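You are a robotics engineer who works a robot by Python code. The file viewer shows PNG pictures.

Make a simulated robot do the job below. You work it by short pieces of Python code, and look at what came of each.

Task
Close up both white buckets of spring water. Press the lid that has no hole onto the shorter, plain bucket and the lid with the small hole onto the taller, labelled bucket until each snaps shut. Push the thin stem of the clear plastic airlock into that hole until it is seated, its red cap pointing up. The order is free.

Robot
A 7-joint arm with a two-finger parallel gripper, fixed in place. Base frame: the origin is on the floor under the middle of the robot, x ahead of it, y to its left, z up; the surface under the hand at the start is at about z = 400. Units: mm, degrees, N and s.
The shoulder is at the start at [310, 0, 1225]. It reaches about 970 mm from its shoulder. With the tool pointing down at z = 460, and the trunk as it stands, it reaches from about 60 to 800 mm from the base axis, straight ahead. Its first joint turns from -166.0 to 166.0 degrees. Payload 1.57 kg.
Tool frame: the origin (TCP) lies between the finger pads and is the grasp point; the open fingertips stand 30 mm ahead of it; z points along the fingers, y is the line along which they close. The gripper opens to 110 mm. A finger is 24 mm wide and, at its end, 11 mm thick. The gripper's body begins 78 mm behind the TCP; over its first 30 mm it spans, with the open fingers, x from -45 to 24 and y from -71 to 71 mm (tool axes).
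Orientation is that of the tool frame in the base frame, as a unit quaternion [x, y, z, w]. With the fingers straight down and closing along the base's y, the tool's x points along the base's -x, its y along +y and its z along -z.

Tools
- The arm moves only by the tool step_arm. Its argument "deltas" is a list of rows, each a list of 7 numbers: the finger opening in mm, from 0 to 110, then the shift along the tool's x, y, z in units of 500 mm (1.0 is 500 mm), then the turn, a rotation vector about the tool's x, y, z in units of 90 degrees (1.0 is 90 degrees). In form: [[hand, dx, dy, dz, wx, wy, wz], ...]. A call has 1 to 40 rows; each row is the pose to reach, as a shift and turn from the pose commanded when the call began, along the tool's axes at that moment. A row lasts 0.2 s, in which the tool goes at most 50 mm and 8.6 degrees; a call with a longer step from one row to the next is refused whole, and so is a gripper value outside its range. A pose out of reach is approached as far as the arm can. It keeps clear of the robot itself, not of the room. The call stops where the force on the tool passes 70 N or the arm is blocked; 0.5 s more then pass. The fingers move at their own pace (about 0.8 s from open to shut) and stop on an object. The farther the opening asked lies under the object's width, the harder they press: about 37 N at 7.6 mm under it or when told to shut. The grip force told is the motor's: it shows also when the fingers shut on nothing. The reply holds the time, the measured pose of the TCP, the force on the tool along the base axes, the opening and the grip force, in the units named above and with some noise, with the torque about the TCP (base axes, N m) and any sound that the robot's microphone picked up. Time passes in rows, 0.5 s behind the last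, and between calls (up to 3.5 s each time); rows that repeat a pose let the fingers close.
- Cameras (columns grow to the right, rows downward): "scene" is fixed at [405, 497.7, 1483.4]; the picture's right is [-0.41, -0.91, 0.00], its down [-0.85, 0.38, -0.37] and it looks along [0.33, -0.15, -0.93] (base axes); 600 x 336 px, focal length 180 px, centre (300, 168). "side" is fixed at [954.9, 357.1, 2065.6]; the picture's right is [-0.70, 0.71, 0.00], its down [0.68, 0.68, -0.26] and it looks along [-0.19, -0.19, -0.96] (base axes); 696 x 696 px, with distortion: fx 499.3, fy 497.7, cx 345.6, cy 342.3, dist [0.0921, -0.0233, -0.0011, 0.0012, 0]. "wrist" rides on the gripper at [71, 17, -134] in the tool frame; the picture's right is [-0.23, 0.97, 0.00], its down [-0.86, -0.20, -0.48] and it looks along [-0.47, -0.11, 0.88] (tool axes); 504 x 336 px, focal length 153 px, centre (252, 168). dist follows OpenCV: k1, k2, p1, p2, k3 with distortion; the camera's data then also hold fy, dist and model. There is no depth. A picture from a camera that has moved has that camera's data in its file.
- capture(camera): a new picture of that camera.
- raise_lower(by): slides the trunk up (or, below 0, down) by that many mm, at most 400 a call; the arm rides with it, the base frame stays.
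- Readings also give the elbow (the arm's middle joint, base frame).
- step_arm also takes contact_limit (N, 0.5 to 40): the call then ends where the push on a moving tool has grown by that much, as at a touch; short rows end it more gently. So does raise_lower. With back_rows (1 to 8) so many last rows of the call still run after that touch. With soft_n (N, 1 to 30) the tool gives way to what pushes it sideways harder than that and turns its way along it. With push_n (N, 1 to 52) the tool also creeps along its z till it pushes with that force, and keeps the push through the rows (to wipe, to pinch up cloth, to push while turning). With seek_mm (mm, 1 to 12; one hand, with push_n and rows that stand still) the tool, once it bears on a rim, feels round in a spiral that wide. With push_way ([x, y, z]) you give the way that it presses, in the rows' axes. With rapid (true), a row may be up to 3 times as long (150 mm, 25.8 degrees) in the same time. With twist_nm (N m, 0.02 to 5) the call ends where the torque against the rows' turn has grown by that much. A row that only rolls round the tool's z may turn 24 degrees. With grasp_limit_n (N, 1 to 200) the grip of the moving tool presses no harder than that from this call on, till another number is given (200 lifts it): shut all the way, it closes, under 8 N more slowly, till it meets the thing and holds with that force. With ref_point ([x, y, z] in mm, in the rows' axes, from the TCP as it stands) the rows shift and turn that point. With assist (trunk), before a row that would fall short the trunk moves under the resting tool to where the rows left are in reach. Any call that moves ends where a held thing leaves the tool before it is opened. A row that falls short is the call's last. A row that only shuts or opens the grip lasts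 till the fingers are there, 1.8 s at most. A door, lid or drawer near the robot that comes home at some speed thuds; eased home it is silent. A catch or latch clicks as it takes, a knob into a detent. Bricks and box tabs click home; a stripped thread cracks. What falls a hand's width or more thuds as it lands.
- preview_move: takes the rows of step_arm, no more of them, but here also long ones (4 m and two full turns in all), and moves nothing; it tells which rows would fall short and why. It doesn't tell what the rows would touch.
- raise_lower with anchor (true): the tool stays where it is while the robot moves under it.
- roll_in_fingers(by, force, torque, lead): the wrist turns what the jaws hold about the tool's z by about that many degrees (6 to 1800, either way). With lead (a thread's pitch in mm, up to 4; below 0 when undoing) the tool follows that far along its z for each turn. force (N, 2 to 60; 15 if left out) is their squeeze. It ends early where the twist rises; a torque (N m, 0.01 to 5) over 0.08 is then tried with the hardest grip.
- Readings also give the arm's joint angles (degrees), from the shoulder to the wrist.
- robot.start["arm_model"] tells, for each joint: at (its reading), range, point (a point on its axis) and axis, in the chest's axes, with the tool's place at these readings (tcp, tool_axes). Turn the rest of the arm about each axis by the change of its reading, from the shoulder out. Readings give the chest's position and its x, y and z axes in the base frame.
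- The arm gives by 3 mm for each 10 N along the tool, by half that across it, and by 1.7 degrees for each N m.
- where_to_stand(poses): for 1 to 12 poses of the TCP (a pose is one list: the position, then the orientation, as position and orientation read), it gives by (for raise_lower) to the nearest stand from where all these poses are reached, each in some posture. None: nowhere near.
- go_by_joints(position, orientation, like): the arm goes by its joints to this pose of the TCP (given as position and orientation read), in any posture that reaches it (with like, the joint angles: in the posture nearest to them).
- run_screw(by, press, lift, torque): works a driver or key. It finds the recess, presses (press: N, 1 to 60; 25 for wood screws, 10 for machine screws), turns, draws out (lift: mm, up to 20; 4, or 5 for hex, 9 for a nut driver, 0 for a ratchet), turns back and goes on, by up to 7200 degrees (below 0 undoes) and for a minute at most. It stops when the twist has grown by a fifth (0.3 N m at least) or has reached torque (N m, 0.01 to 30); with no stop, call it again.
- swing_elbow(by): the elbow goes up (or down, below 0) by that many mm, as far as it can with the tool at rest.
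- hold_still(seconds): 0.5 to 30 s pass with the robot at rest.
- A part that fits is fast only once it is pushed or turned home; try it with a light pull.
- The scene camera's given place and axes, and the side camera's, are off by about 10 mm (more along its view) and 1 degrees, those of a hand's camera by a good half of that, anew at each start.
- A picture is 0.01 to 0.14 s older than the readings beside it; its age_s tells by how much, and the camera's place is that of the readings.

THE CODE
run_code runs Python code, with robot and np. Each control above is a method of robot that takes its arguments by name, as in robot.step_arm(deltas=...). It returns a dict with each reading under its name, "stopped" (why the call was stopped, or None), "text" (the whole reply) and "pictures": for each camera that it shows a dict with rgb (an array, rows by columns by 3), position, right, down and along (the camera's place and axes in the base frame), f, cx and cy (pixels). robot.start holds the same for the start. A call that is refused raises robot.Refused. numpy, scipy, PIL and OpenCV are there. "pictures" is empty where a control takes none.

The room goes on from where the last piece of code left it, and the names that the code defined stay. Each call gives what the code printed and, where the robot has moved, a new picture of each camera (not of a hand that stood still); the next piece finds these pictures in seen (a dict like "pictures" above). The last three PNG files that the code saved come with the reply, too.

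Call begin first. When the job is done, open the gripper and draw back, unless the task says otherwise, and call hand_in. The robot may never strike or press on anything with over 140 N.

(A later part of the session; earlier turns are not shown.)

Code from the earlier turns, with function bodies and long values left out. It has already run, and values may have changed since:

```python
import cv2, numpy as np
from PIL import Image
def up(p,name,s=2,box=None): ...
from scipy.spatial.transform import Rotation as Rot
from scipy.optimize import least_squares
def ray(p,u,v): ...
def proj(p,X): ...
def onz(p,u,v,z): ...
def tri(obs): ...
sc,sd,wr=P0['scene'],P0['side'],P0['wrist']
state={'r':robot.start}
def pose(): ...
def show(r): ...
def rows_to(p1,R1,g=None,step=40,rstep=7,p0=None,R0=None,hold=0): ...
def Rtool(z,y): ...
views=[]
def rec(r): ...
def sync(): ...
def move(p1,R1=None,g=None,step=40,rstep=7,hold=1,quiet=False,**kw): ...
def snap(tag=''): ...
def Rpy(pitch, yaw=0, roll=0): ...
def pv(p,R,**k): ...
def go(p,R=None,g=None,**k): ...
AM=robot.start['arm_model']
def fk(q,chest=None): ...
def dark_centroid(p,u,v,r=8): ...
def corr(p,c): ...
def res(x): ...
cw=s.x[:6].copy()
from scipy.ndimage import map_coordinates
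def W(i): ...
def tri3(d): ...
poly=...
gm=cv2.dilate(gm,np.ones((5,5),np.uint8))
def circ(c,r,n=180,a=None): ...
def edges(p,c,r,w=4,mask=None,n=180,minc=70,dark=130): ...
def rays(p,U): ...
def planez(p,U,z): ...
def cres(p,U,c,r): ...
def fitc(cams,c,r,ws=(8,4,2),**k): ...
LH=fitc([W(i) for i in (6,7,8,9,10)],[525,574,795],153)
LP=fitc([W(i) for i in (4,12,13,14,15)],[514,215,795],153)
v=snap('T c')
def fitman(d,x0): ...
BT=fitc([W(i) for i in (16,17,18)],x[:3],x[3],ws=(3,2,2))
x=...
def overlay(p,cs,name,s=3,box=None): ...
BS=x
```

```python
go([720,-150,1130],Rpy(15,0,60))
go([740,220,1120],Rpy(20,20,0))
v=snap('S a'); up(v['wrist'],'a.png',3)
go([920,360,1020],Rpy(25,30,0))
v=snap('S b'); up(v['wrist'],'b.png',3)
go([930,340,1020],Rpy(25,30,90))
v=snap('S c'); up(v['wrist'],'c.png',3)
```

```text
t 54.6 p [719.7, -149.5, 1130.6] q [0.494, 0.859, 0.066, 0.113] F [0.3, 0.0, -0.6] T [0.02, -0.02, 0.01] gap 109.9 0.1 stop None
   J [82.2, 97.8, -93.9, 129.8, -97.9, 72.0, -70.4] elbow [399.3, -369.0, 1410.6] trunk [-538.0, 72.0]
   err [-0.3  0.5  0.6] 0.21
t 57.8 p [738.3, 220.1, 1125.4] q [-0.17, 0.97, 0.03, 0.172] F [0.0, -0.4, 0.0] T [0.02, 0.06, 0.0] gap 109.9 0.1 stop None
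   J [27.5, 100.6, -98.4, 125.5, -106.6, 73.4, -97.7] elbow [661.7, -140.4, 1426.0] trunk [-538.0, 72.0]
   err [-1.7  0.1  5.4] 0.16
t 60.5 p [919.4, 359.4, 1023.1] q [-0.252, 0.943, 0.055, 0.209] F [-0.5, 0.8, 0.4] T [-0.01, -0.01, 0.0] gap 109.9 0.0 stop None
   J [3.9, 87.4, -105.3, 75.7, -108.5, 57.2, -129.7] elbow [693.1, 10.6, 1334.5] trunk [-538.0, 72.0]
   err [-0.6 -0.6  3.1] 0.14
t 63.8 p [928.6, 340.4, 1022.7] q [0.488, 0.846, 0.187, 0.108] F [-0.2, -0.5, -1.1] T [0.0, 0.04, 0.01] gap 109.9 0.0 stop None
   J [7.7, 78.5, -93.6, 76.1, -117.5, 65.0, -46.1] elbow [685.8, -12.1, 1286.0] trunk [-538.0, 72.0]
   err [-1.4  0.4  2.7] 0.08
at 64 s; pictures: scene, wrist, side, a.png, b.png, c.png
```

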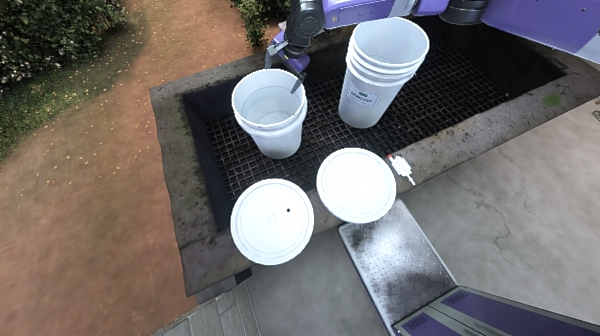

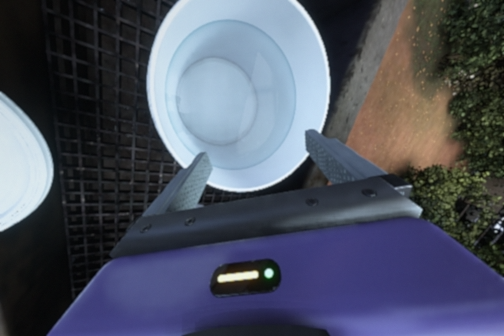

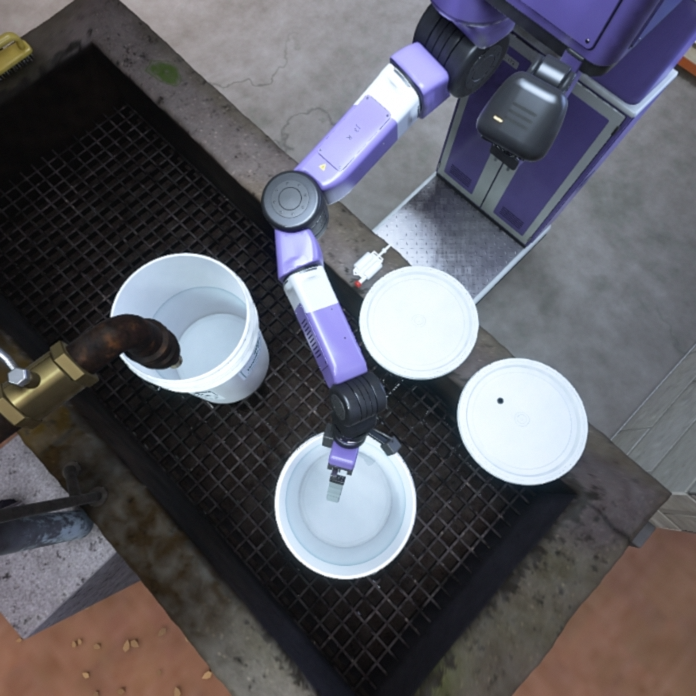

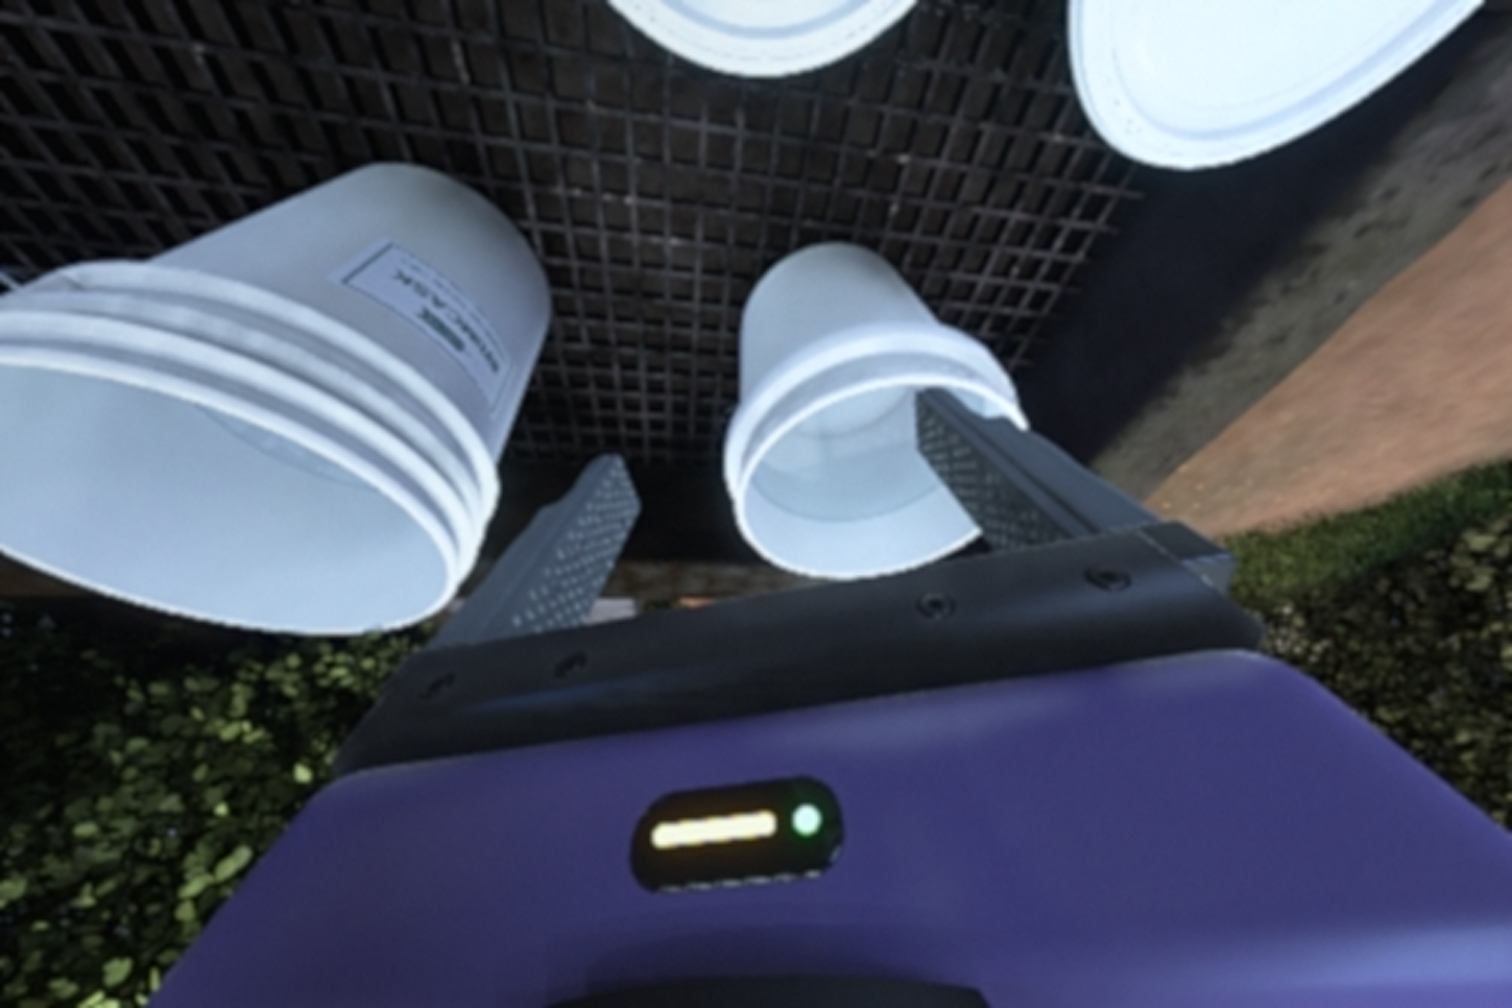

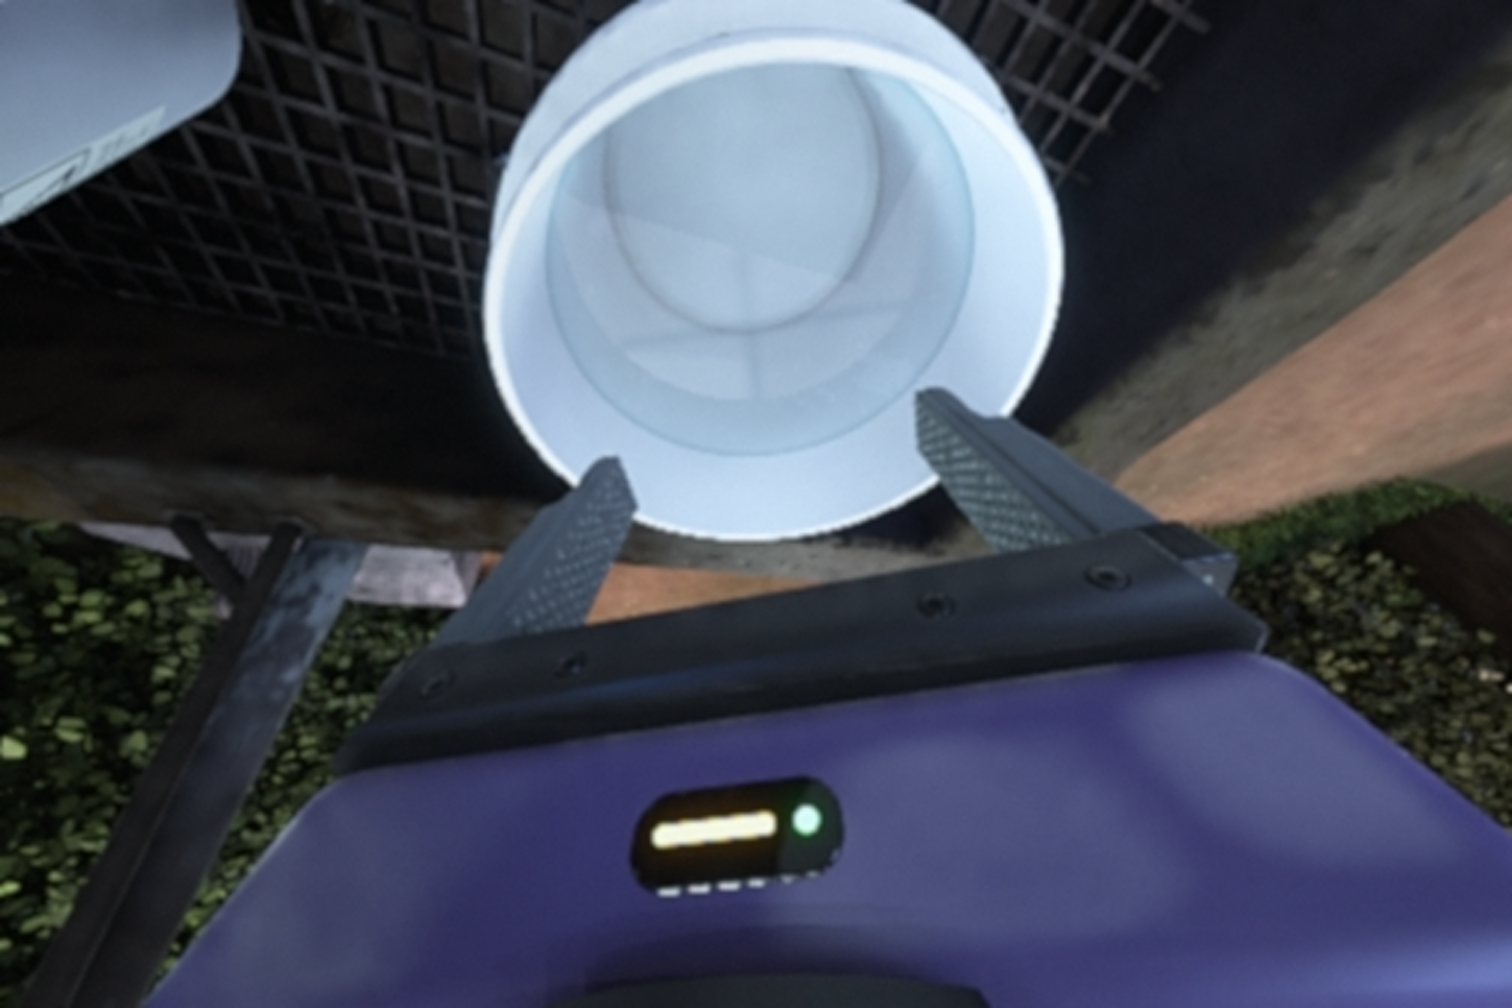

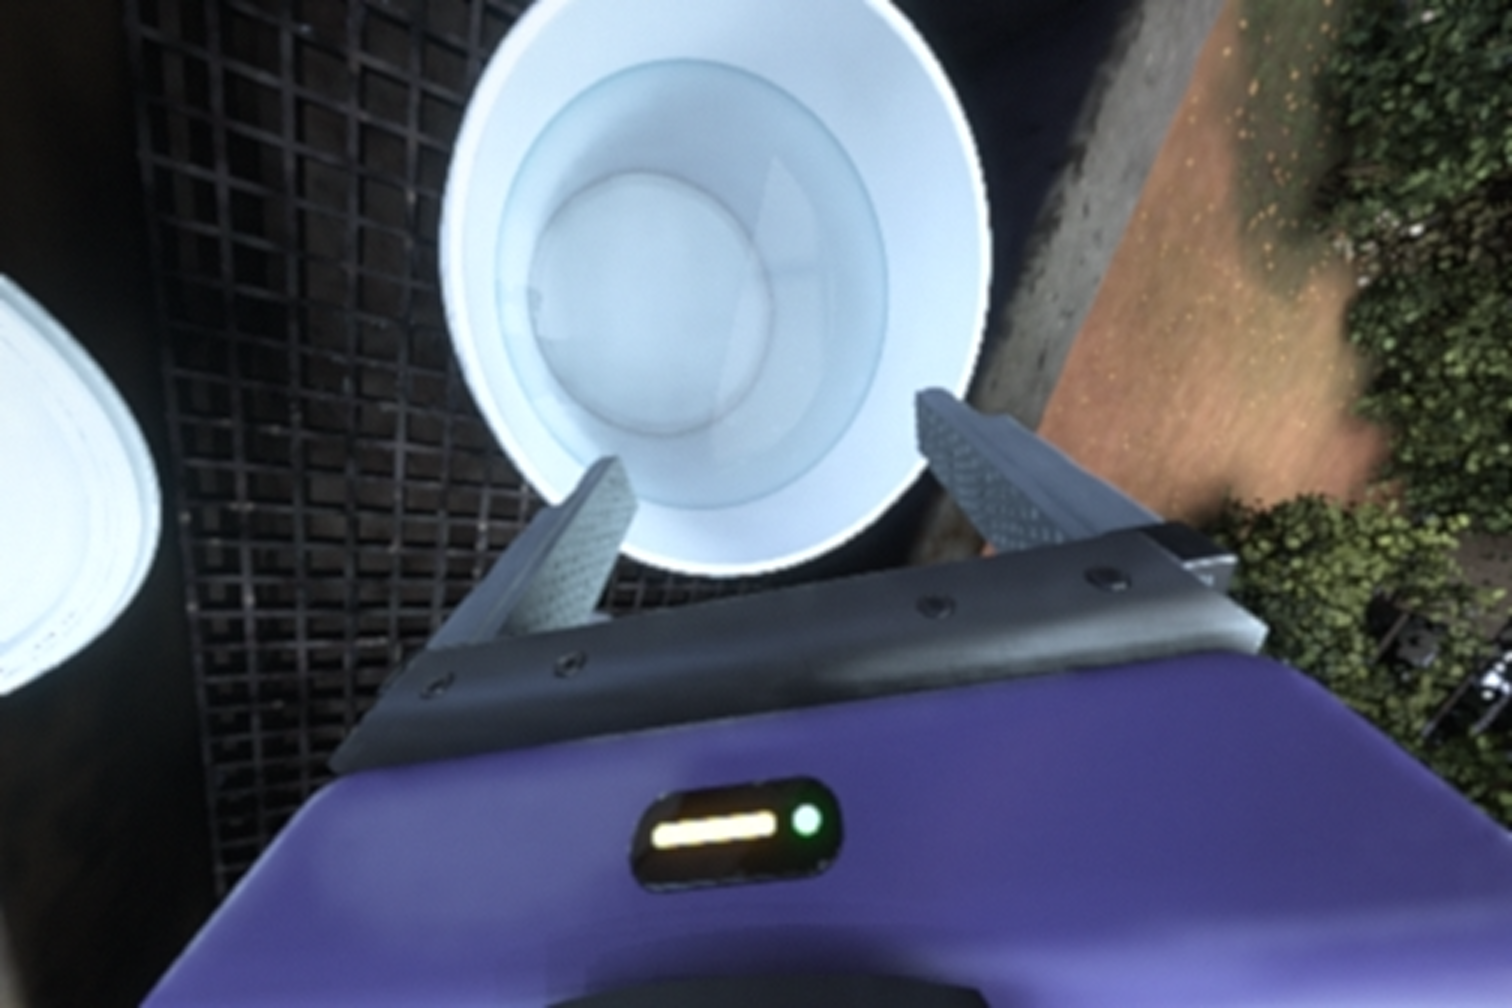

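```python
def faredges(p,c,r,w,mask=None,tanmin=0.12,**k):
    U=edges(p,c,r,w,mask,**k)
    if len(U)==0: return U
    X=planez(p,U,c[2]);n=X[:,:2]-c[:2];n/=np.linalg.norm(n,axis=1)[:,None]
    d=X-p['position']; s=(d[:,:2]*n).sum(1)/-d[:,2]
    return U[s>tanmin]
def fitfar(cams,c,r,ws=(6,3,2),fix=None,**k):
    x=np.r_[c,r].astype(float)
    for w in ws:
        E=[(p,faredges(p,x[:3],x[3],w,gm if p['rgb'].shape[1]==504 else None,**k)) for p in cams]
        E=[(p,U) for p,U in E if len(U)>5]
        def f(y):
            o=[cres(p,U,y[:3],y[3]) for p,U in E]
            if fix: o+=[[(y[j]-v)*20 for j,v in fix.items()]]
            return np.concatenate(o)
        s=least_squares(f,x,loss='soft_l1',f_scale=0.5);x=s.x
    print(x.round(1),[(len(U),float(round(np.median(cres(p,U,x[:3],x[3])),2)),float(round(np.std(cres(p,U,x[:3],x[3])),2))) for p,U in E])
    return x
x=fitman({20:[(1062,265),(484,310),(760,540),(780,38),(560,490)],21:[(990,250),(730,577),(441,250),(540,5),(880,0)],19:[(840,578),(742,520),(960,550)]},[985,400,880,152])
BS=fitfar([W(i) for i in (1,2,3,19,20,21)],x[:3],x[3],ws=(3,2,2))
BT=fitfar([W(i) for i in (1,3,16,17,18,19)],BT[:3],BT[3],ws=(3,2,2))
LH=fitfar([W(i) for i in (0,5,6,7,8,9,10,11,13)],LH[:3],LH[3],ws=(3,2,2))
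LP=fitfar([W(i) for i in (0,4,5,7,10,12,13,14,15)],LP[:3],LP[3],ws=(3,2,2))
# fixed cameras
hole=np.array([527.6,506.5,785.6])
def calfixed(name,vi,uvh):
    p=views[vi][name];c=np.zeros(6)
    uvh=dark_centroid(p,*uvh,r=5)
    for w in (10,5,3,2):
        q=corr(p,c);E=[(C,faredges(q,C[:3],C[3],w,tanmin=0.1)) for C in (BS,BT,LH,LP)]
        def f(c):
            q=corr(p,c)
            return np.concatenate([cres(q,U,C[:3],C[3]) for C,U in E]+[(proj(q,hole)[0]-uvh)*5,c[:3]/15,c[3:6]/1])
        c=least_squares(f,c,loss='soft_l1',f_scale=0.3).x
    q=corr(p,c);print(name,c.round(2),[(len(U),float(np.median(cres(q,U,C[:3],C[3])).round(2)),float(np.std(cres(q,U,C[:3],C[3])).round(2))) for C,U in E],proj(q,hole)[0]-uvh)
    return c
csd=calfixed('side',17,(500.3,400.5));csc=calfixed('scene',17,(288.2,210.2))
overlay(corr(views[17]['side'],csd),[BT,BS,LP,LH],'a.png',2);overlay(corr(views[17]['scene'],csc),[BT,BS,LP,LH],'b.png',4,(200,0,500,290));overlay(W(20),[BS],'c.png')
```

```text
[969.  392.2 919.8 145.2] [-0.3 -0.7 -1.   0.3  2.7  0.6 -1.3  0.6 -0.2 -0.2 -0.8 -0.3  0.3]
[975.5 396.5 908.3 153. ] [(93, 0.32, 0.13), (83, 0.48, 0.2), (29, -0.17, 0.13), (21, 0.01, 0.16), (102, -0.29, 0.3), (101, -0.14, 0.63)]
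[ 950.9 -143.6  998.2  150.8] [(81, 0.45, 0.39), (73, 0.64, 0.21), (40, -0.04, 0.14), (80, 0.03, 0.71), (93, -0.27, 0.32), (54, 0.06, 0.38)]
[525.8 573.8 790.2 156.8] [(52, 0.7, 0.11), (59, 0.49, 0.17), (98, 0.06, 0.52), (109, 0.53, 0.44), (54, 0.35, 0.44), (92, 0.48, 0.69), (105, -0.48, 0.49), (115, -0.18, 0.36), (18, 0.48, 0.13)]
[516.2 215.2 790.9 156.9] [(128, 0.39, 0.29), (112, 0.12, 0.25), (6, -0.1, 0.12), (55, 0.13, 0.18), (63, -0.31, 0.15), (25, 0.18, 0.23), (38, -0.04, 0.49)]
side [10.56 33.6   4.2   1.59  0.2   0.12] [(180, 0.21, 0.16), (72, -0.14, 0.45), (94, -0.18, 0.19), (51, 1.12, 0.7)] [-0.22578264 -0.42065492]
scene [-1.11 -1.8  -4.14  0.35 -0.95  0.61] [(99, -0.01, 0.19), (97, 0.04, 0.23), (129, 0.08, 0.13), (83, -0.04, 0.17)] [ 0.10085829 -0.13639161]
at 64 s; pictures: a.png, b.png, c.png
```

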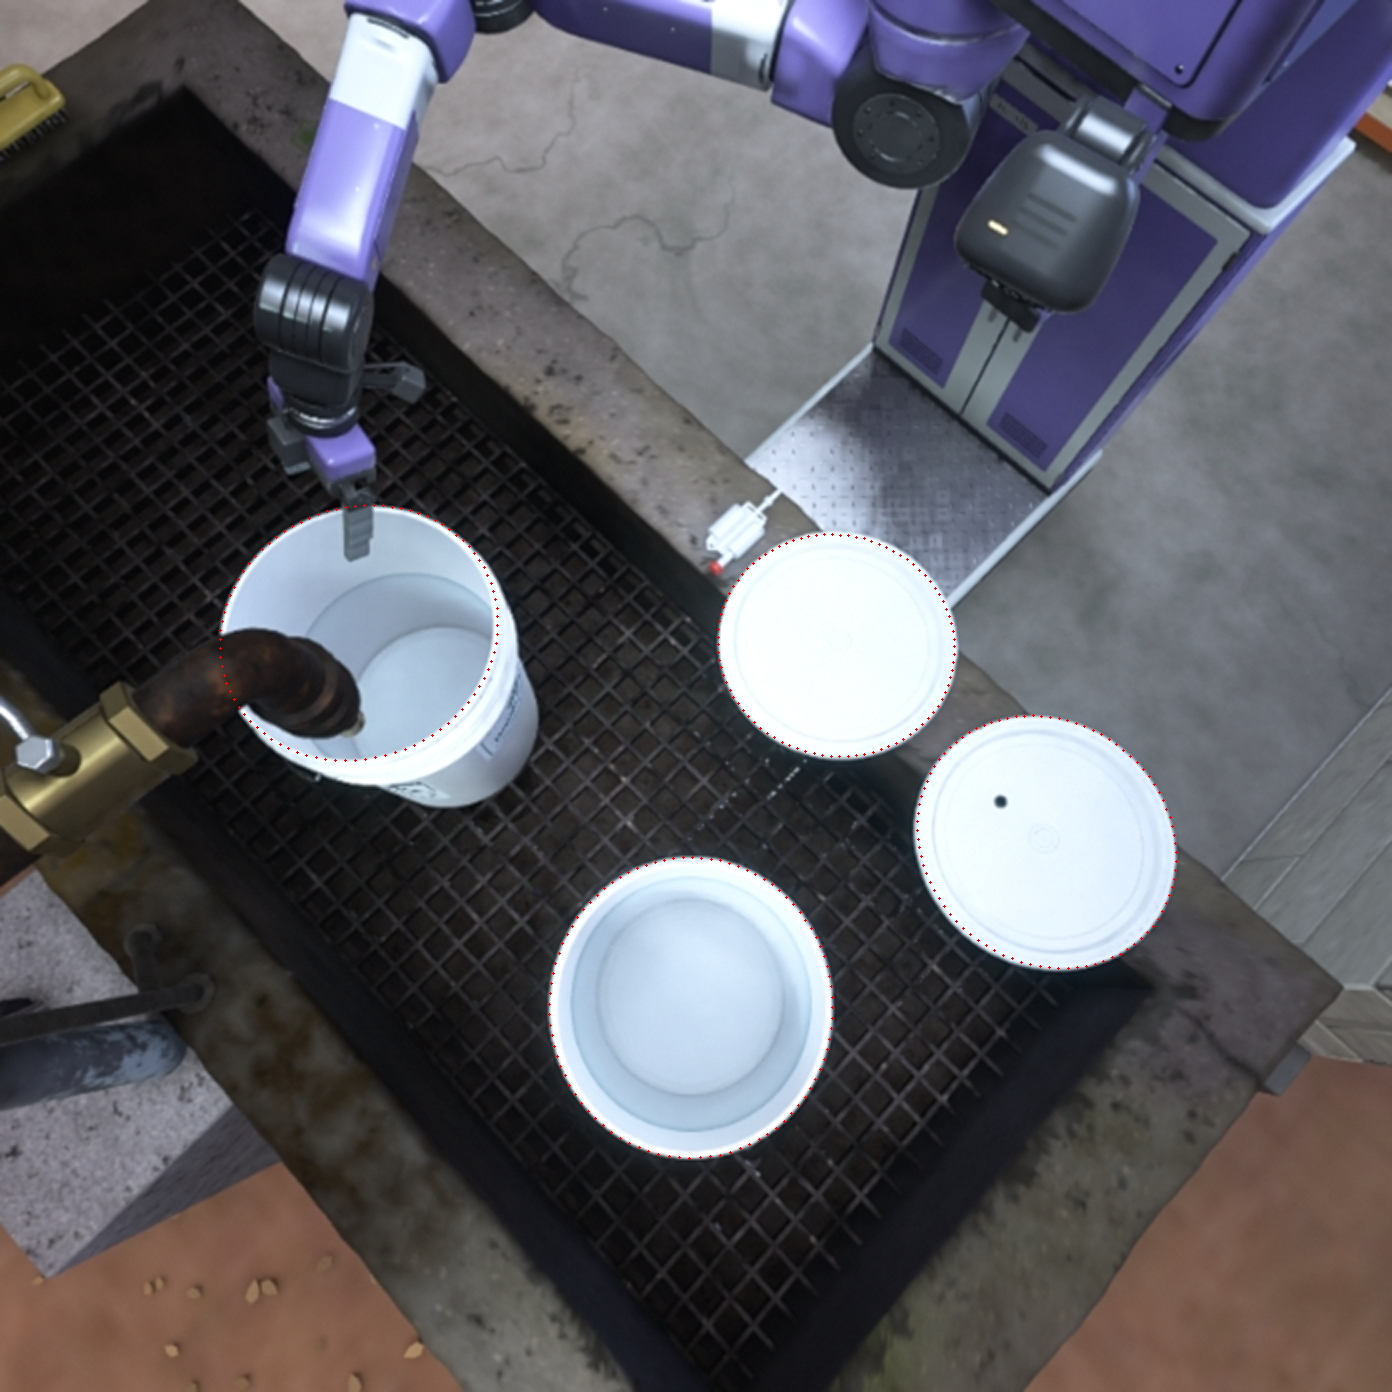

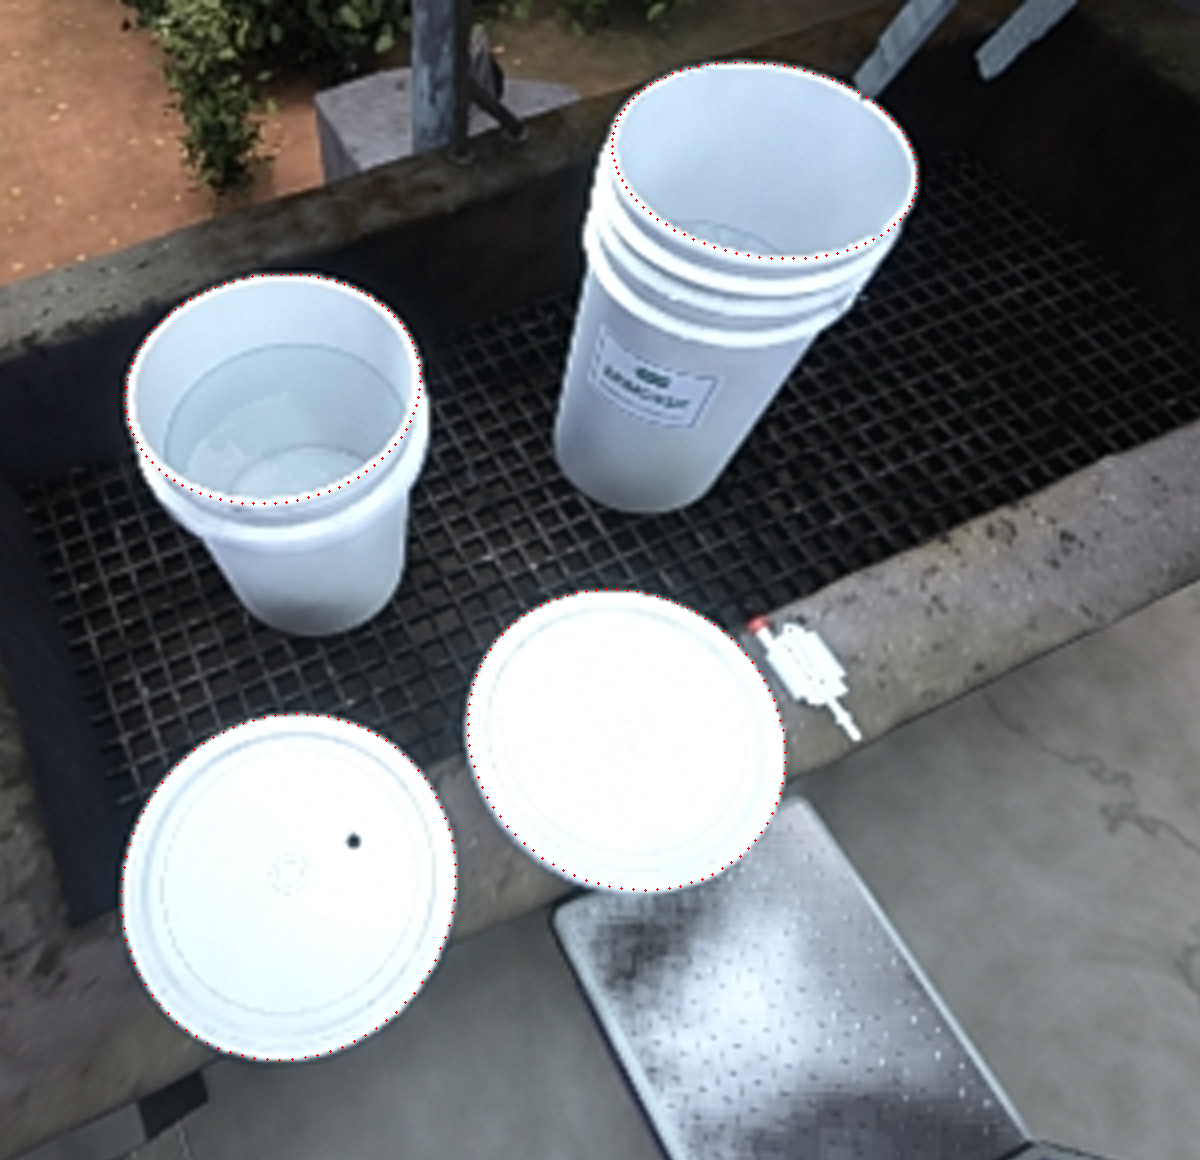

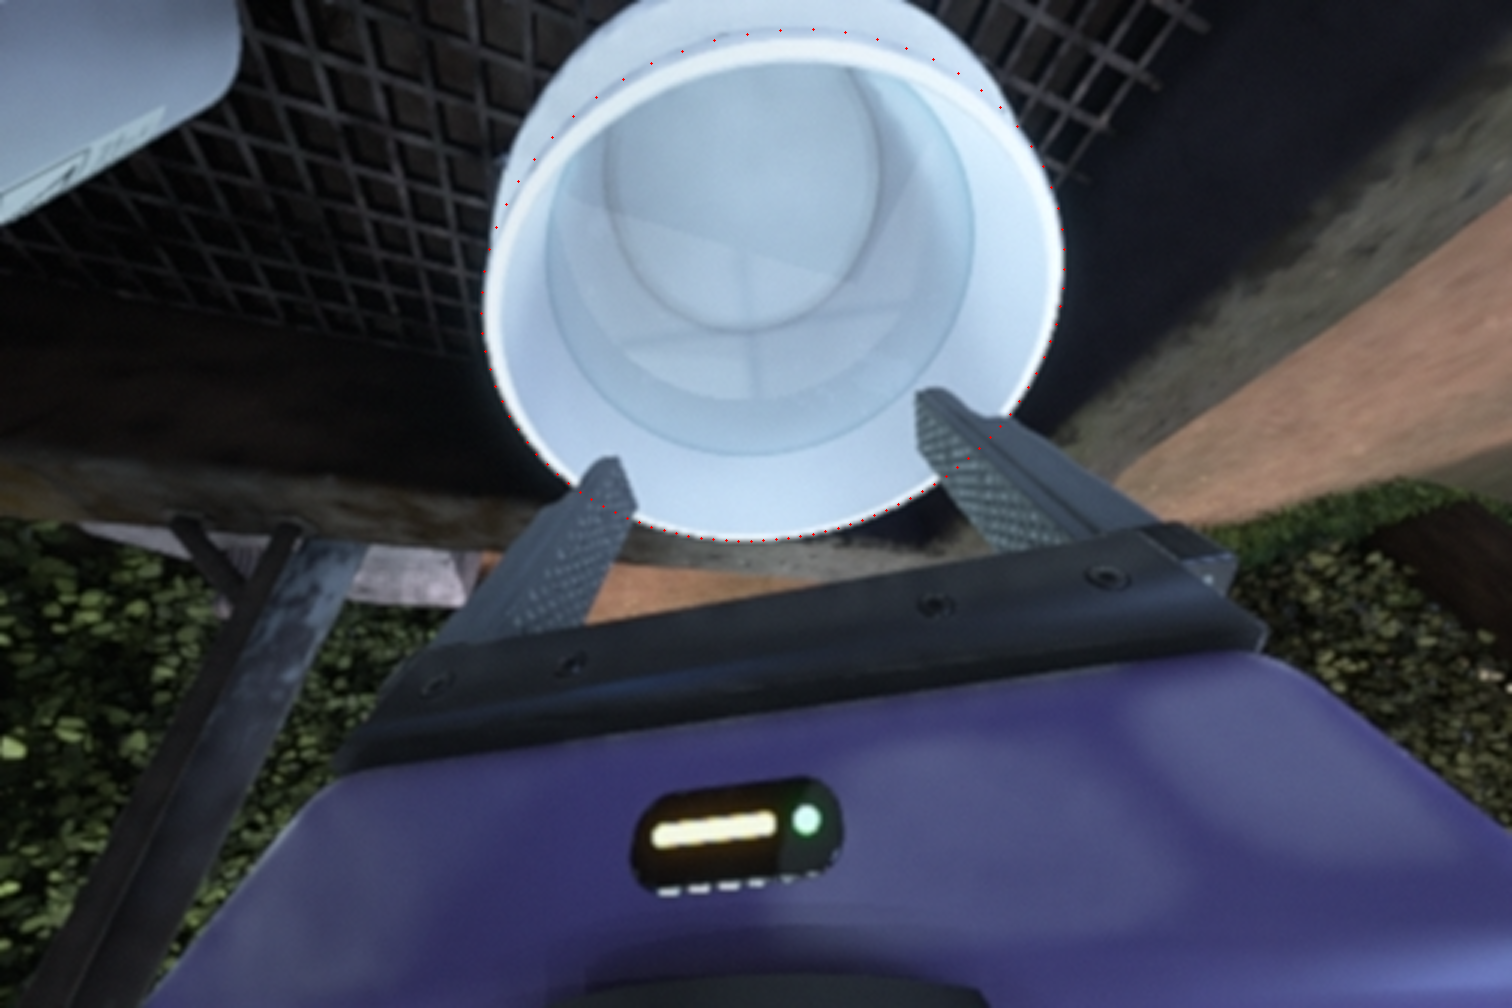

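```python
def slopeplot(cams,C,z0,r0=105,r1=175,s0=-0.9,s1=2.2,name='a.png'):
    rr=np.arange(r0,r1,0.1);ns=310
    acc=np.zeros((len(rr),ns));wt=np.zeros((len(rr),ns))
    for p in cams:
        im=p['rgb'].astype(float)[:,:,0]
        for a in np.linspace(0,2*np.pi,720,endpoint=False):
            n=np.array([np.cos(a),np.sin(a),0]);X=np.r_[C[:2],z0]+rr[:,None]*n
            d=X[len(rr)//2+100]-p['position']
            if d@p['along']<40: continue
            s=(d@n)/-d[2];k=int((s-s0)/(s1-s0)*ns)
            if not 0<=k<ns:continue
            U=proj(p,X)
            if U.min()<1 or U[:,0].max()>503 or U[:,1].max()>335 or gm[U[:,1].astype(int),U[:,0].astype(int)].any():continue
            g=map_coordinates(im,[U[:,1]-.5,U[:,0]-.5],order=1);g=g/np.median(g[:100])
            t=U[-1]-U[0];w=(np.linalg.norm(t)/70)**4
            acc[:,k]+=g*w;wt[:,k]+=w
    acc=cv2.blur(acc,(5,1));wt=cv2.blur(wt,(5,1))
    I=acc/np.maximum(wt,1e-9);I=np.clip((I-0.7)/0.4,0,1)*255
    I=cv2.resize(I.astype(np.uint8),(ns*4,len(rr)),interpolation=cv2.INTER_NEAREST);I=np.dstack([I]*3)
    for r in range(r0+5,r1,5):
        y=int((r-r0)*10);cv2.line(I,(0,y),(15,y),(255,0,0));cv2.putText(I,str(r),(18,y+4),0,0.45,(255,0,0))
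        for s in np.arange(-0.5,s1,0.5): cv2.circle(I,(int((s-s0)/(s1-s0)*ns*4),y),1,(255,0,0),-1)
    for s in np.arange(-0.5,s1,0.5): cv2.putText(I,str(s),(int((s-s0)/(s1-s0)*ns*4)-10,15),0,0.5,(255,0,0))
    Image.fromarray(I).save(name)
slopeplot([W(i) for i in (5,6,7,8,9,10,11,12,13)],LH,790,name='a.png',s0=-1.5,s1=1.6)
slopeplot([W(i) for i in (4,5,7,8,10,12,13,14,15)],LP,790,name='b.png',s0=-1.5,s1=1.6)
```

```text
at 64 s; pictures: a.png, b.png
```

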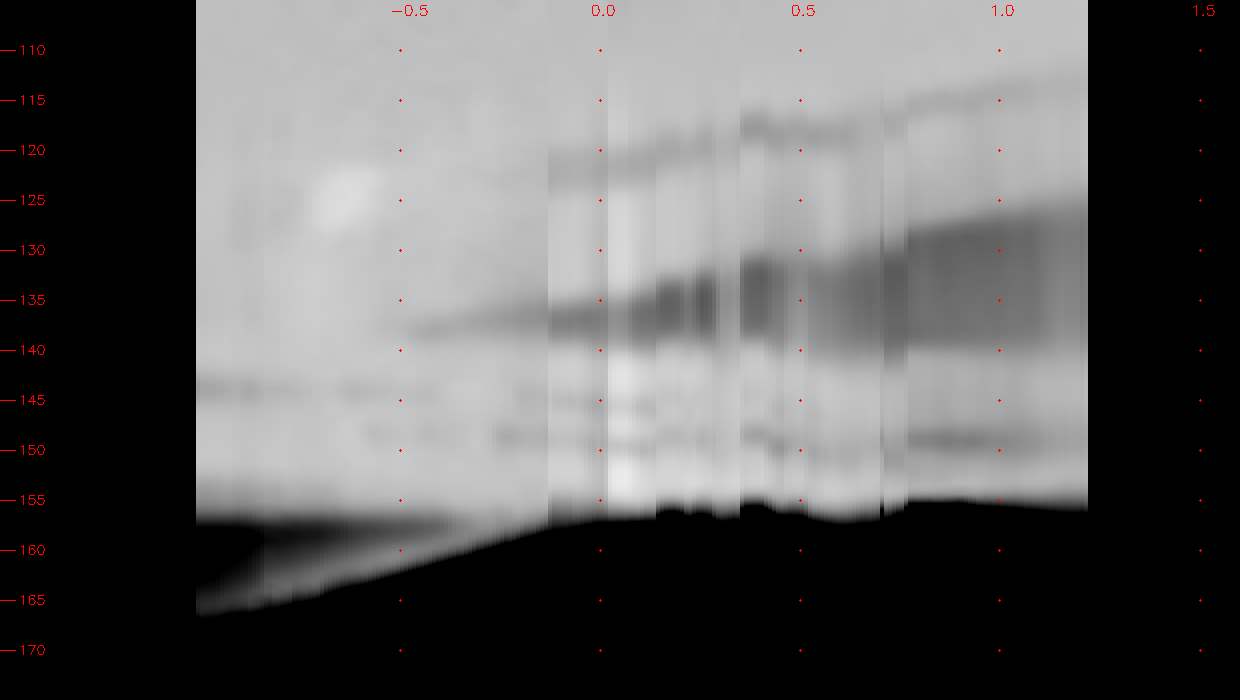

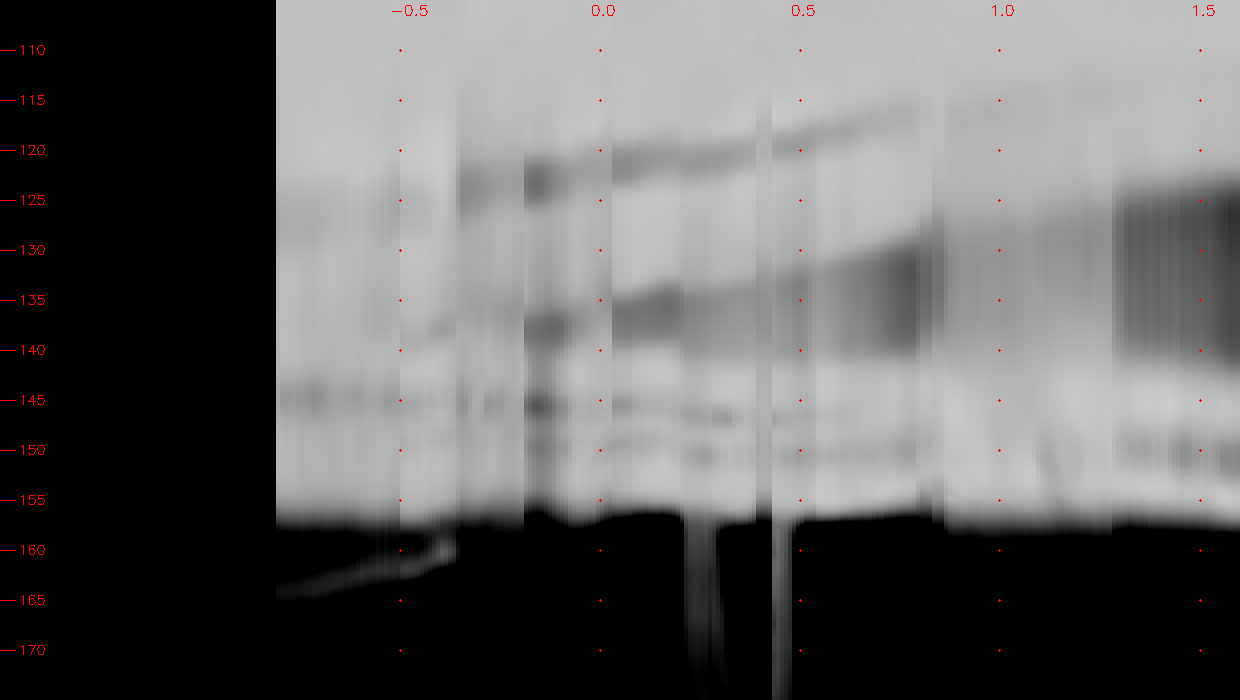

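```python
for i,pts_ in {14:[(520,142),(640,104),(720,70),(880,38)],7:[(265,178),(380,142),(490,110)],8:[(942,10),(955,130),(963,215)],10:[(835,525),(910,512)],6:[(380,10),(415,85),(448,165)],11:[(585,225),(575,150),(560,50)]}.items():
    print(i,planez(W(i),np.array(pts_)/3,779).round()[:,:2].tolist())
SD=corr(sd,csd);SC=corr(sc,csc)
print('col',planez(SD,np.array([(873,345),(1050,490)])/2,100).round(),planez(SC,np.array([(457,285),(392,325)]),100).round())
print('col',tri([(SD,1050/2,490/2),(SC,392,325)]),tri([(SD,873/2,345/2),(SC,457,285)]))
print('trough corner',planez(SD,np.array([(1340,988),(1150,988),(185,90)])/2,779).round())
lo=np.array(AM['range'])[:,0];hi=np.array(AM['range'])[:,1]
def ik(p,R,q0,chz,reg=0.0):
    ch=np.array([310.7,0,chz])
    def f(q):
        t,Rr,_=fk(q,ch);return np.r_[t-p,(Rr*R.inv()).as_rotvec()*300,reg*(q-q0)]
    s=least_squares(f,np.clip(q0,lo+1,hi-1),bounds=(lo,hi),max_nfev=60)
    return s.x,np.linalg.norm(s.fun[:6])
def Rh(head,yup=True,pitch=0):
    h=np.radians(head);z=np.array([np.cos(h),np.sin(h),0])
    R=Rtool(z,[0,0,1 if yup else -1])
    return Rot.from_rotvec(np.cross([0,0,1],z)*np.radians(pitch))*R   # pitch>0: nose down
def P7(p,R): return [float(a) for a in p]+[float(a) for a in R.as_quat()]
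for yup in (True,False):
    for nm,p,h in [('P',[365,215,785],0),('Ppre',[310,215,785],0),('H',[370,574,785],0),('Hpre',[315,574,785],0),('S',[845,336,925],25),('T',[806,-143,1015],0)]:
        print(yup,nm,robot.where_to_stand(poses=[P7(p,Rh(h,yup))])['text'])
```

```text
14 [[407.0, -39.0], [407.0, 9.0], [404.0, 39.0], [408.0, 95.0]]
7 [[409.0, 339.0], [409.0, 404.0], [409.0, 461.0]]
8 [[406.0, 391.0], [408.0, 427.0], [410.0, 457.0]]
10 [[415.0, 455.0], [414.0, 410.0]]
6 [[410.0, 747.0], [411.0, 722.0], [410.0, 692.0]]
11 [[412.0, 700.0], [411.0, 761.0], [408.0, 850.0]]
col [[-313. -297.  100.]
 [-306.  213.  100.]] [[-250. -293.  100.]
 [-251.  210.  100.]]
col (array([-164.8,  241.4,  301.8]), [array([0.5, 3.3]), array([2.8, 0.9])]) (array([-207. , -237.3,  229.2]), [array([-0.7,  5.3]), array([4.6, 1.9])])
trough corner [[  422.   925.   779.]
 [  578.   774.   779.]
 [  557. -1113.   779.]]
True P by: -100.0
True Ppre by: -100.0
True H by: -500.0
True Hpre by: -500.0
True S by: -100.0
True T by: 0.0
False P by: -100.0
False Ppre by: -100.0
False H by: -500.0
False Hpre by: -500.0
False S by: -100.0
False T by: 0.0
at 64 s; pictures: scene, wrist, side
```

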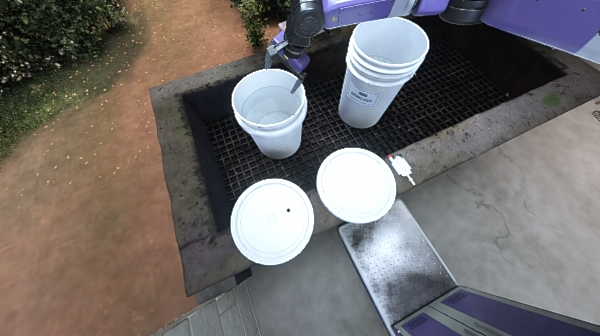

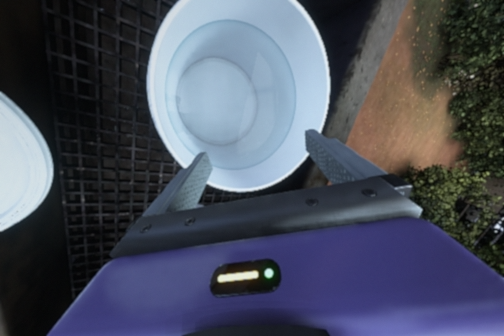

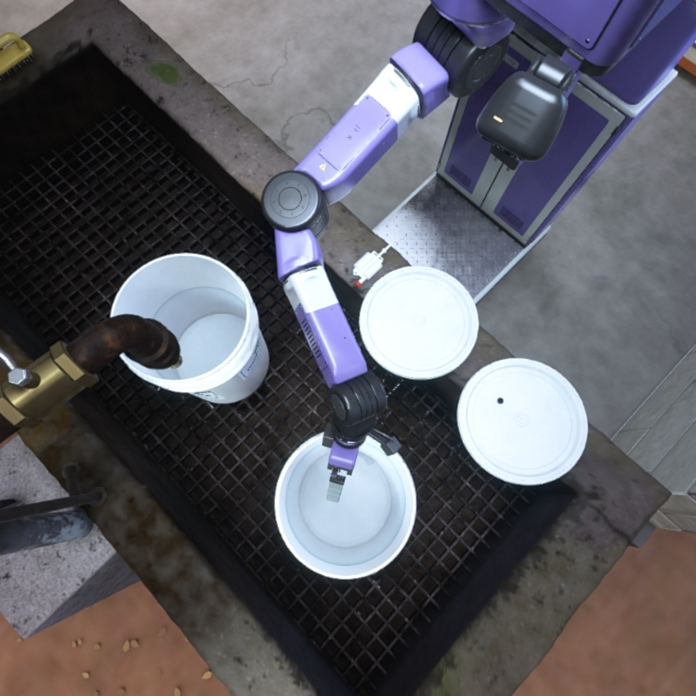

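```python
from scipy.spatial.transform import Slerp
def jac(q,ch):
    t,R,_=fk(q,ch);J=np.zeros((6,7))
    for i in range(7):
        d=np.zeros(7);d[i]=0.01;t2,R2,_=fk(q+d,ch);J[:3,i]=(t2-t)/0.01;J[3:,i]=(R2*R.inv()).as_rotvec()*300/0.01
    return t,R,J
def track(q,way,chz,k=0.15,verbose=True):
    q=np.array(q,float);ch=np.array([310.7,0,chz]);p0,R0,_=fk(q,ch)
    for w in way:
        p1,R1=np.array(w[0],float),w[1]
        if len(w)>2: ch1=np.array([310.7,0,w[2]])
        else: ch1=ch
        n=int(max(3,np.linalg.norm(p1-p0)/20,(R0.inv()*R1).magnitude()*57/4,abs(ch1[2]-ch[2])/20));sl=Slerp([0,1],Rot.concatenate([R0,R1]));worst=0;mm=999;ch0=ch
        for s in np.linspace(0,1,n+1)[1:]:
            p=p0+(p1-p0)*s;R=sl(s);ch=ch0+(ch1-ch0)*s
            for it in range(4):
                t,Rr,J=jac(q,ch);e=np.r_[p-t,(R*Rr.inv()).as_rotvec()*300]
                Ji=J.T@np.linalg.inv(J@J.T+1e-3*np.eye(6))
                u=(q-(lo+hi)/2)/((hi-lo)/2);gr=-u**7*20*k*(it<2)
                q=np.clip(q+Ji@e+(np.eye(7)-Ji@J)@gr,lo,hi)
            t,Rr,pts=fk(q,ch);worst=max(worst,np.linalg.norm(t-p));mm=min(mm,np.min(np.minimum(q-lo,hi-q)))
        if verbose:print(p1,'q',q.round(),'elbow',pts[3].round(),'wrist',pts[5].round(),'err',round(worst,1),'margin',round(mm))
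        p0,R0=p1,R1
    return q
q=state['r']['joint angles'];print(state['r']['chest position'])
for yup in (True,False):
    ro=90 if yup else -90
    print(yup)
    track(q,[([620,330,950],Rpy(25,30,ro)),([450,300,900],Rpy(50,20,ro),1250),([330,240,870],Rpy(80,5,ro)),([310,215,785],Rh(0,yup)),([365,215,785],Rh(0,yup)),([400,240,880],Rh(5,yup)),([600,270,980],Rh(15,yup)),([845,336,980],Rh(25,yup)),([845,336,920],Rh(25,yup))],1362)
```

```text
[310.5, -0.3, 1363.9]
True
[620. 330. 950.] q [  11.   69. -111.  124. -144.   85.    0.] elbow [ 662.  -33. 1214.] wrist [ 531.  279. 1170.] err 0.0 margin 20
[450. 300. 900.] q [ -31.   74. -125.  143. -147.  115.   65.] elbow [ 603.  213. 1126.] wrist [ 269.  233. 1065.] err 66.3 margin 0
[330. 240. 870.] q [ -92.   81. -145.  114.  -83.  115.  123.] elbow [ 272.  370. 1158.] wrist [ 92. 219. 912.] err 44.0 margin 0
[310. 215. 785.] q [-102.   66. -147.   89.  -79.  115.  118.] elbow [ 222.  325. 1068.] wrist [ 57. 216. 791.] err 12.8 margin 0
[365. 215. 785.] q [ -92.   66. -147.   94.  -85.  115.  120.] elbow [ 276.  334. 1066.] wrist [ 95. 221. 800.] err 31.4 margin 0
[400. 240. 880.] q [ -88.   79. -147.  114.  -85.  115.  124.] elbow [ 303.  370. 1150.] wrist [121. 224. 902.] err 42.8 margin 0
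[600. 270. 980.] q [ -57.   99. -147.  139. -124.  115.  110.] elbow [ 498.  332. 1279.] wrist [ 279.  244. 1034.] err 124.5 margin 0
[845. 336. 980.] q [ -18.  104. -147.  112. -164.   95.   70.] elbow [ 664.  136. 1310.] wrist [ 584.  298. 1021.] err 128.4 margin 0
[845. 336. 920.] q [ -21.   96. -147.  105. -164.   96.   73.] elbow [ 661.  153. 1259.] wrist [576. 317. 973.] err 47.6 margin 0
False
[620. 330. 950.] q [  -6.   97. -131.  124. -137.   62. -151.] elbow [ 687.   65. 1385.] wrist [ 531.  279. 1170.] err 0.0 margin 16
[450. 300. 900.] q [ -39.   85. -132.  142. -136.  115. -101.] elbow [ 585.  261. 1195.] wrist [ 274.  236. 1057.] err 17.9 margin 0
[330. 240. 870.] q [ -92.   81. -145.  114.  -83.  115.  -57.] elbow [ 272.  370. 1158.] wrist [ 92. 219. 912.] err 15.9 margin 0
[310. 215. 785.] q [-102.   66. -147.   89.  -79.  115.  -62.] elbow [ 222.  325. 1068.] wrist [ 57. 216. 791.] err 12.8 margin 0
[365. 215. 785.] q [ -92.   66. -147.   94.  -85.  115.  -60.] elbow [ 276.  334. 1066.] wrist [ 95. 221. 800.] err 31.3 margin 0
[400. 240. 880.] q [ -88.   79. -147.  114.  -85.  115.  -56.] elbow [ 303.  370. 1150.] wrist [121. 224. 902.] err 42.8 margin 0
[600. 270. 980.] q [ -57.   99. -147.  139. -124.  115.  -70.] elbow [ 498.  333. 1279.] wrist [ 279.  244. 1034.] err 124.5 margin 0
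[845. 336. 980.] q [ -18.  104. -147.  112. -164.   95. -110.] elbow [ 664.  136. 1310.] wrist [ 584.  298. 1021.] err 128.4 margin 0
[845. 336. 920.] q [ -21.   96. -147.  105. -164.   96. -107.] elbow [ 661.  153. 1259.] wrist [576. 317. 973.] err 47.7 margin 0
at 64 s; pictures: none, as the robot has not moved
```

```python
AX=[np.array(a)/np.linalg.norm(a) for a in AM['axis']];PT=[np.array(p,float) for p in AM['point']];AT=np.array(AM['at']);TA=np.array(AM['tool_axes']).T;TC=np.array(AM['tcp'])
U_,_,V_=np.linalg.svd(TA);TA=U_@V_
KS=[np.array([[0,-a[2],a[1]],[a[2],0,-a[0]],[-a[1],a[0],0]]) for a in AX];K2=[k@k for k in KS];I3=np.eye(3)
def fkj(q,ch):
    R=I3;t=np.array(ch,float);pts=np.zeros((7,3));axs=np.zeros((7,3));th=np.radians(q-AT)
    for i in range(7):
        pts[i]=R@PT[i]+t;axs[i]=R@AX[i]
        Ri=I3+np.sin(th[i])*KS[i]+(1-np.cos(th[i]))*K2[i]
        t=t+R@(PT[i]-Ri@PT[i]);R=R@Ri
    tcp=R@TC+t
    J=np.vstack([np.cross(axs,tcp-pts).T,axs.T*300])*np.pi/180
    return tcp,R@TA,J,pts
def rv(M): return cv2.Rodrigues(M)[0].ravel()
mid=(lo+hi)/2;half=(hi-lo)/2
def solve(q,p,Rm,ch,its=4,k=0.15,nk=2):
    for it in range(its):
        t,Rr,J,pts=fkj(q,ch);e=np.r_[p-t,rv(Rm@Rr.T)*300]
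        Ji=J.T@np.linalg.inv(J@J.T+1e-2*np.eye(6))
        u=(q-mid)/half;gr=-u**7*20*k*(it<nk)
        d=Ji@e;m=np.abs(d).max()
        if m>20:d*=20/m
        q=np.clip(q+d+(np.eye(7)-Ji@J)@gr,lo,hi)
    t,Rr,J,pts=fkj(q,ch)
    return q,np.linalg.norm(np.r_[p-t,rv(Rm@Rr.T)*300]),pts
def track(q,way,chz,k=0.3,verbose=True):
    q=np.array(q,float);ch=np.array([310.7,0,chz]);p0,R0,_=fk(q,ch);WW=0;MM=999;log=[]
    for w in way:
        p1,R1=np.array(w[0],float),w[1]
        ch1=np.array([310.7,0,w[2]]) if len(w)>2 else ch
        n=int(max(3,np.linalg.norm(p1-p0)/20,(R0.inv()*R1).magnitude()*57/4,abs(ch1[2]-ch[2])/20));sl=Slerp([0,1],Rot.concatenate([R0,R1]));worst=0;mm=999;ch0=ch
        for s in np.linspace(0,1,n+1)[1:]:
            ch=ch0+(ch1-ch0)*s
            q,e,pts=solve(q,p0+(p1-p0)*s,sl(s).as_matrix(),ch,k=k)
            worst=max(worst,e);mm=min(mm,np.min(np.minimum(q-lo,hi-q)));log.append(pts)
        if verbose:print('  ',p1,'q',q.round(),'elbow',pts[3].round(),'wrist',pts[5].round(),'err',round(worst,1),'margin',round(mm))
        p0,R0=p1,R1;WW=max(WW,worst);MM=min(MM,mm)
    return q,WW,MM,np.array(log)
def postures(p,R,chz,n=80,seed=0):
    rng=np.random.default_rng(seed);out=[];ch=np.array([310.7,0,chz])
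    for _ in range(n):
        q,e,pts=solve(rng.uniform(lo,hi)*0.9,np.array(p,float),R.as_matrix(),ch,its=50,k=0.4,nk=42)
        if e<1 and not any(np.abs(q-o[0]).max()<25 for o in out): out.append((q,pts))
    return out
for yup in (True,False):
    way=[([365,215,785],Rh(0,yup)),([400,240,880],Rh(5,yup)),([600,270,980],Rh(15,yup)),([845,336,980],Rh(25,yup)),([845,336,920],Rh(25,yup))]
    for chz in (1250,):
        for q,pts in postures([310,215,785],Rh(0,yup),chz):
            q2,e,m,log=track(q,way,chz,verbose=False)
            print(yup,chz,q.round(),'elbow',pts[3].round(),'-> err',round(e),'margin',round(m),q2.round(),log[-1,3].round())
```

```text
True 1250 [-33. -36. -57.  89.  60.  96.  20.] elbow [119. -89. 931.] -> err 0 margin 11 [-27.   3. -10. 102. 140.  19. -51.] [356.  30. 871.]
True 1250 [ 42. -76.   0.  89. -43.  81.  99.] elbow [  41.  241. 1124.] -> err 23 margin 0 [  4.   3. -42. 102. -43. -20. 133.] [362.  22. 872.]
True 1250 [ 52. -75.   9.  89. 126. -89. -74.] elbow [  86.  281. 1118.] -> err 54 margin 0 [ 80. -50. -68. 102.  54. -40. -13.] [297. 286. 996.]
True 1250 [140.  30. 121.  89.  67. 102.  17.] elbow [154. -89. 912.] -> err 148 margin 0 [164.  -0. 147. 104. 141.  19. -53.] [338.  29. 870.]
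True 1250 [ -31.  -39.  -55.   89. -122.  -93. -158.] elbow [104. -86. 939.] -> err 0 margin 0 [  70.  -25.  -85.  102. -144.   17. -150.] [293. 159. 903.]
True 1250 [  2. -65. -33.  89.  12.  69.  55.] elbow [ -21.   34. 1060.] -> err 0 margin 12 [ 70. -21. -87. 102.  27. -15.  43.] [298. 139. 894.]
True 1250 [ 145.   35.  123.   89. -118.  -97. -161.] elbow [128. -89. 925.] -> err 369 margin 0 [ 164.    3.  147.  115. -164.   27.  -72.] [313.  22. 868.]
False 1250 [ 60. -74.  16.  89. -61.  97. -69.] elbow [ 124.  303. 1109.] -> err 65 margin 0 [  82.  -53.  -66.  102. -126.   42.  -17.] [ 303.  298. 1010.]
False 1250 [   0.  -64.  -35.   89.   16.   69. -127.] elbow [ -18.   23. 1053.] -> err 0 margin 12 [  70.  -15.  -93.  102.    8.  -13. -113.] [310. 110. 884.]
False 1250 [ 59. -74.  15.  89. 119. -96. 110.] elbow [ 119.  301. 1110.] -> err 66 margin 0 [ 90. -66. -56. 102.  51. -56. 150.] [ 344.  341. 1079.]
False 1250 [ 147.   36.  123.   89.   60.   95. -160.] elbow [118. -89. 931.] -> err 275 margin 0 [164.  -0. 147. 104. -39. -19. -53.] [338.  29. 870.]
False 1250 [ -30.  -39.  -55.   89. -123.  -92.   22.] elbow [101. -86. 941.] -> err 0 margin 12 [-28.   3.  -9. 102. -40. -19. -51.] [355.  31. 871.]
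False 1250 [  22.  -73.  -17.   89.  -18.   70. -101.] elbow [ -16.  143. 1108.] -> err 0 margin 5 [  73.  -10. -101.  102.  -15.  -14.  -85.] [325.  78. 876.]
False 1250 [ 135.   26.  120.   89. -109. -107.   15.] elbow [179. -85. 901.] -> err 148 margin 0 [164.  -0. 147. 104. -39. -19. -53.] [338.  29. 870.]
at 64 s; pictures: none, as the robot has not moved
```

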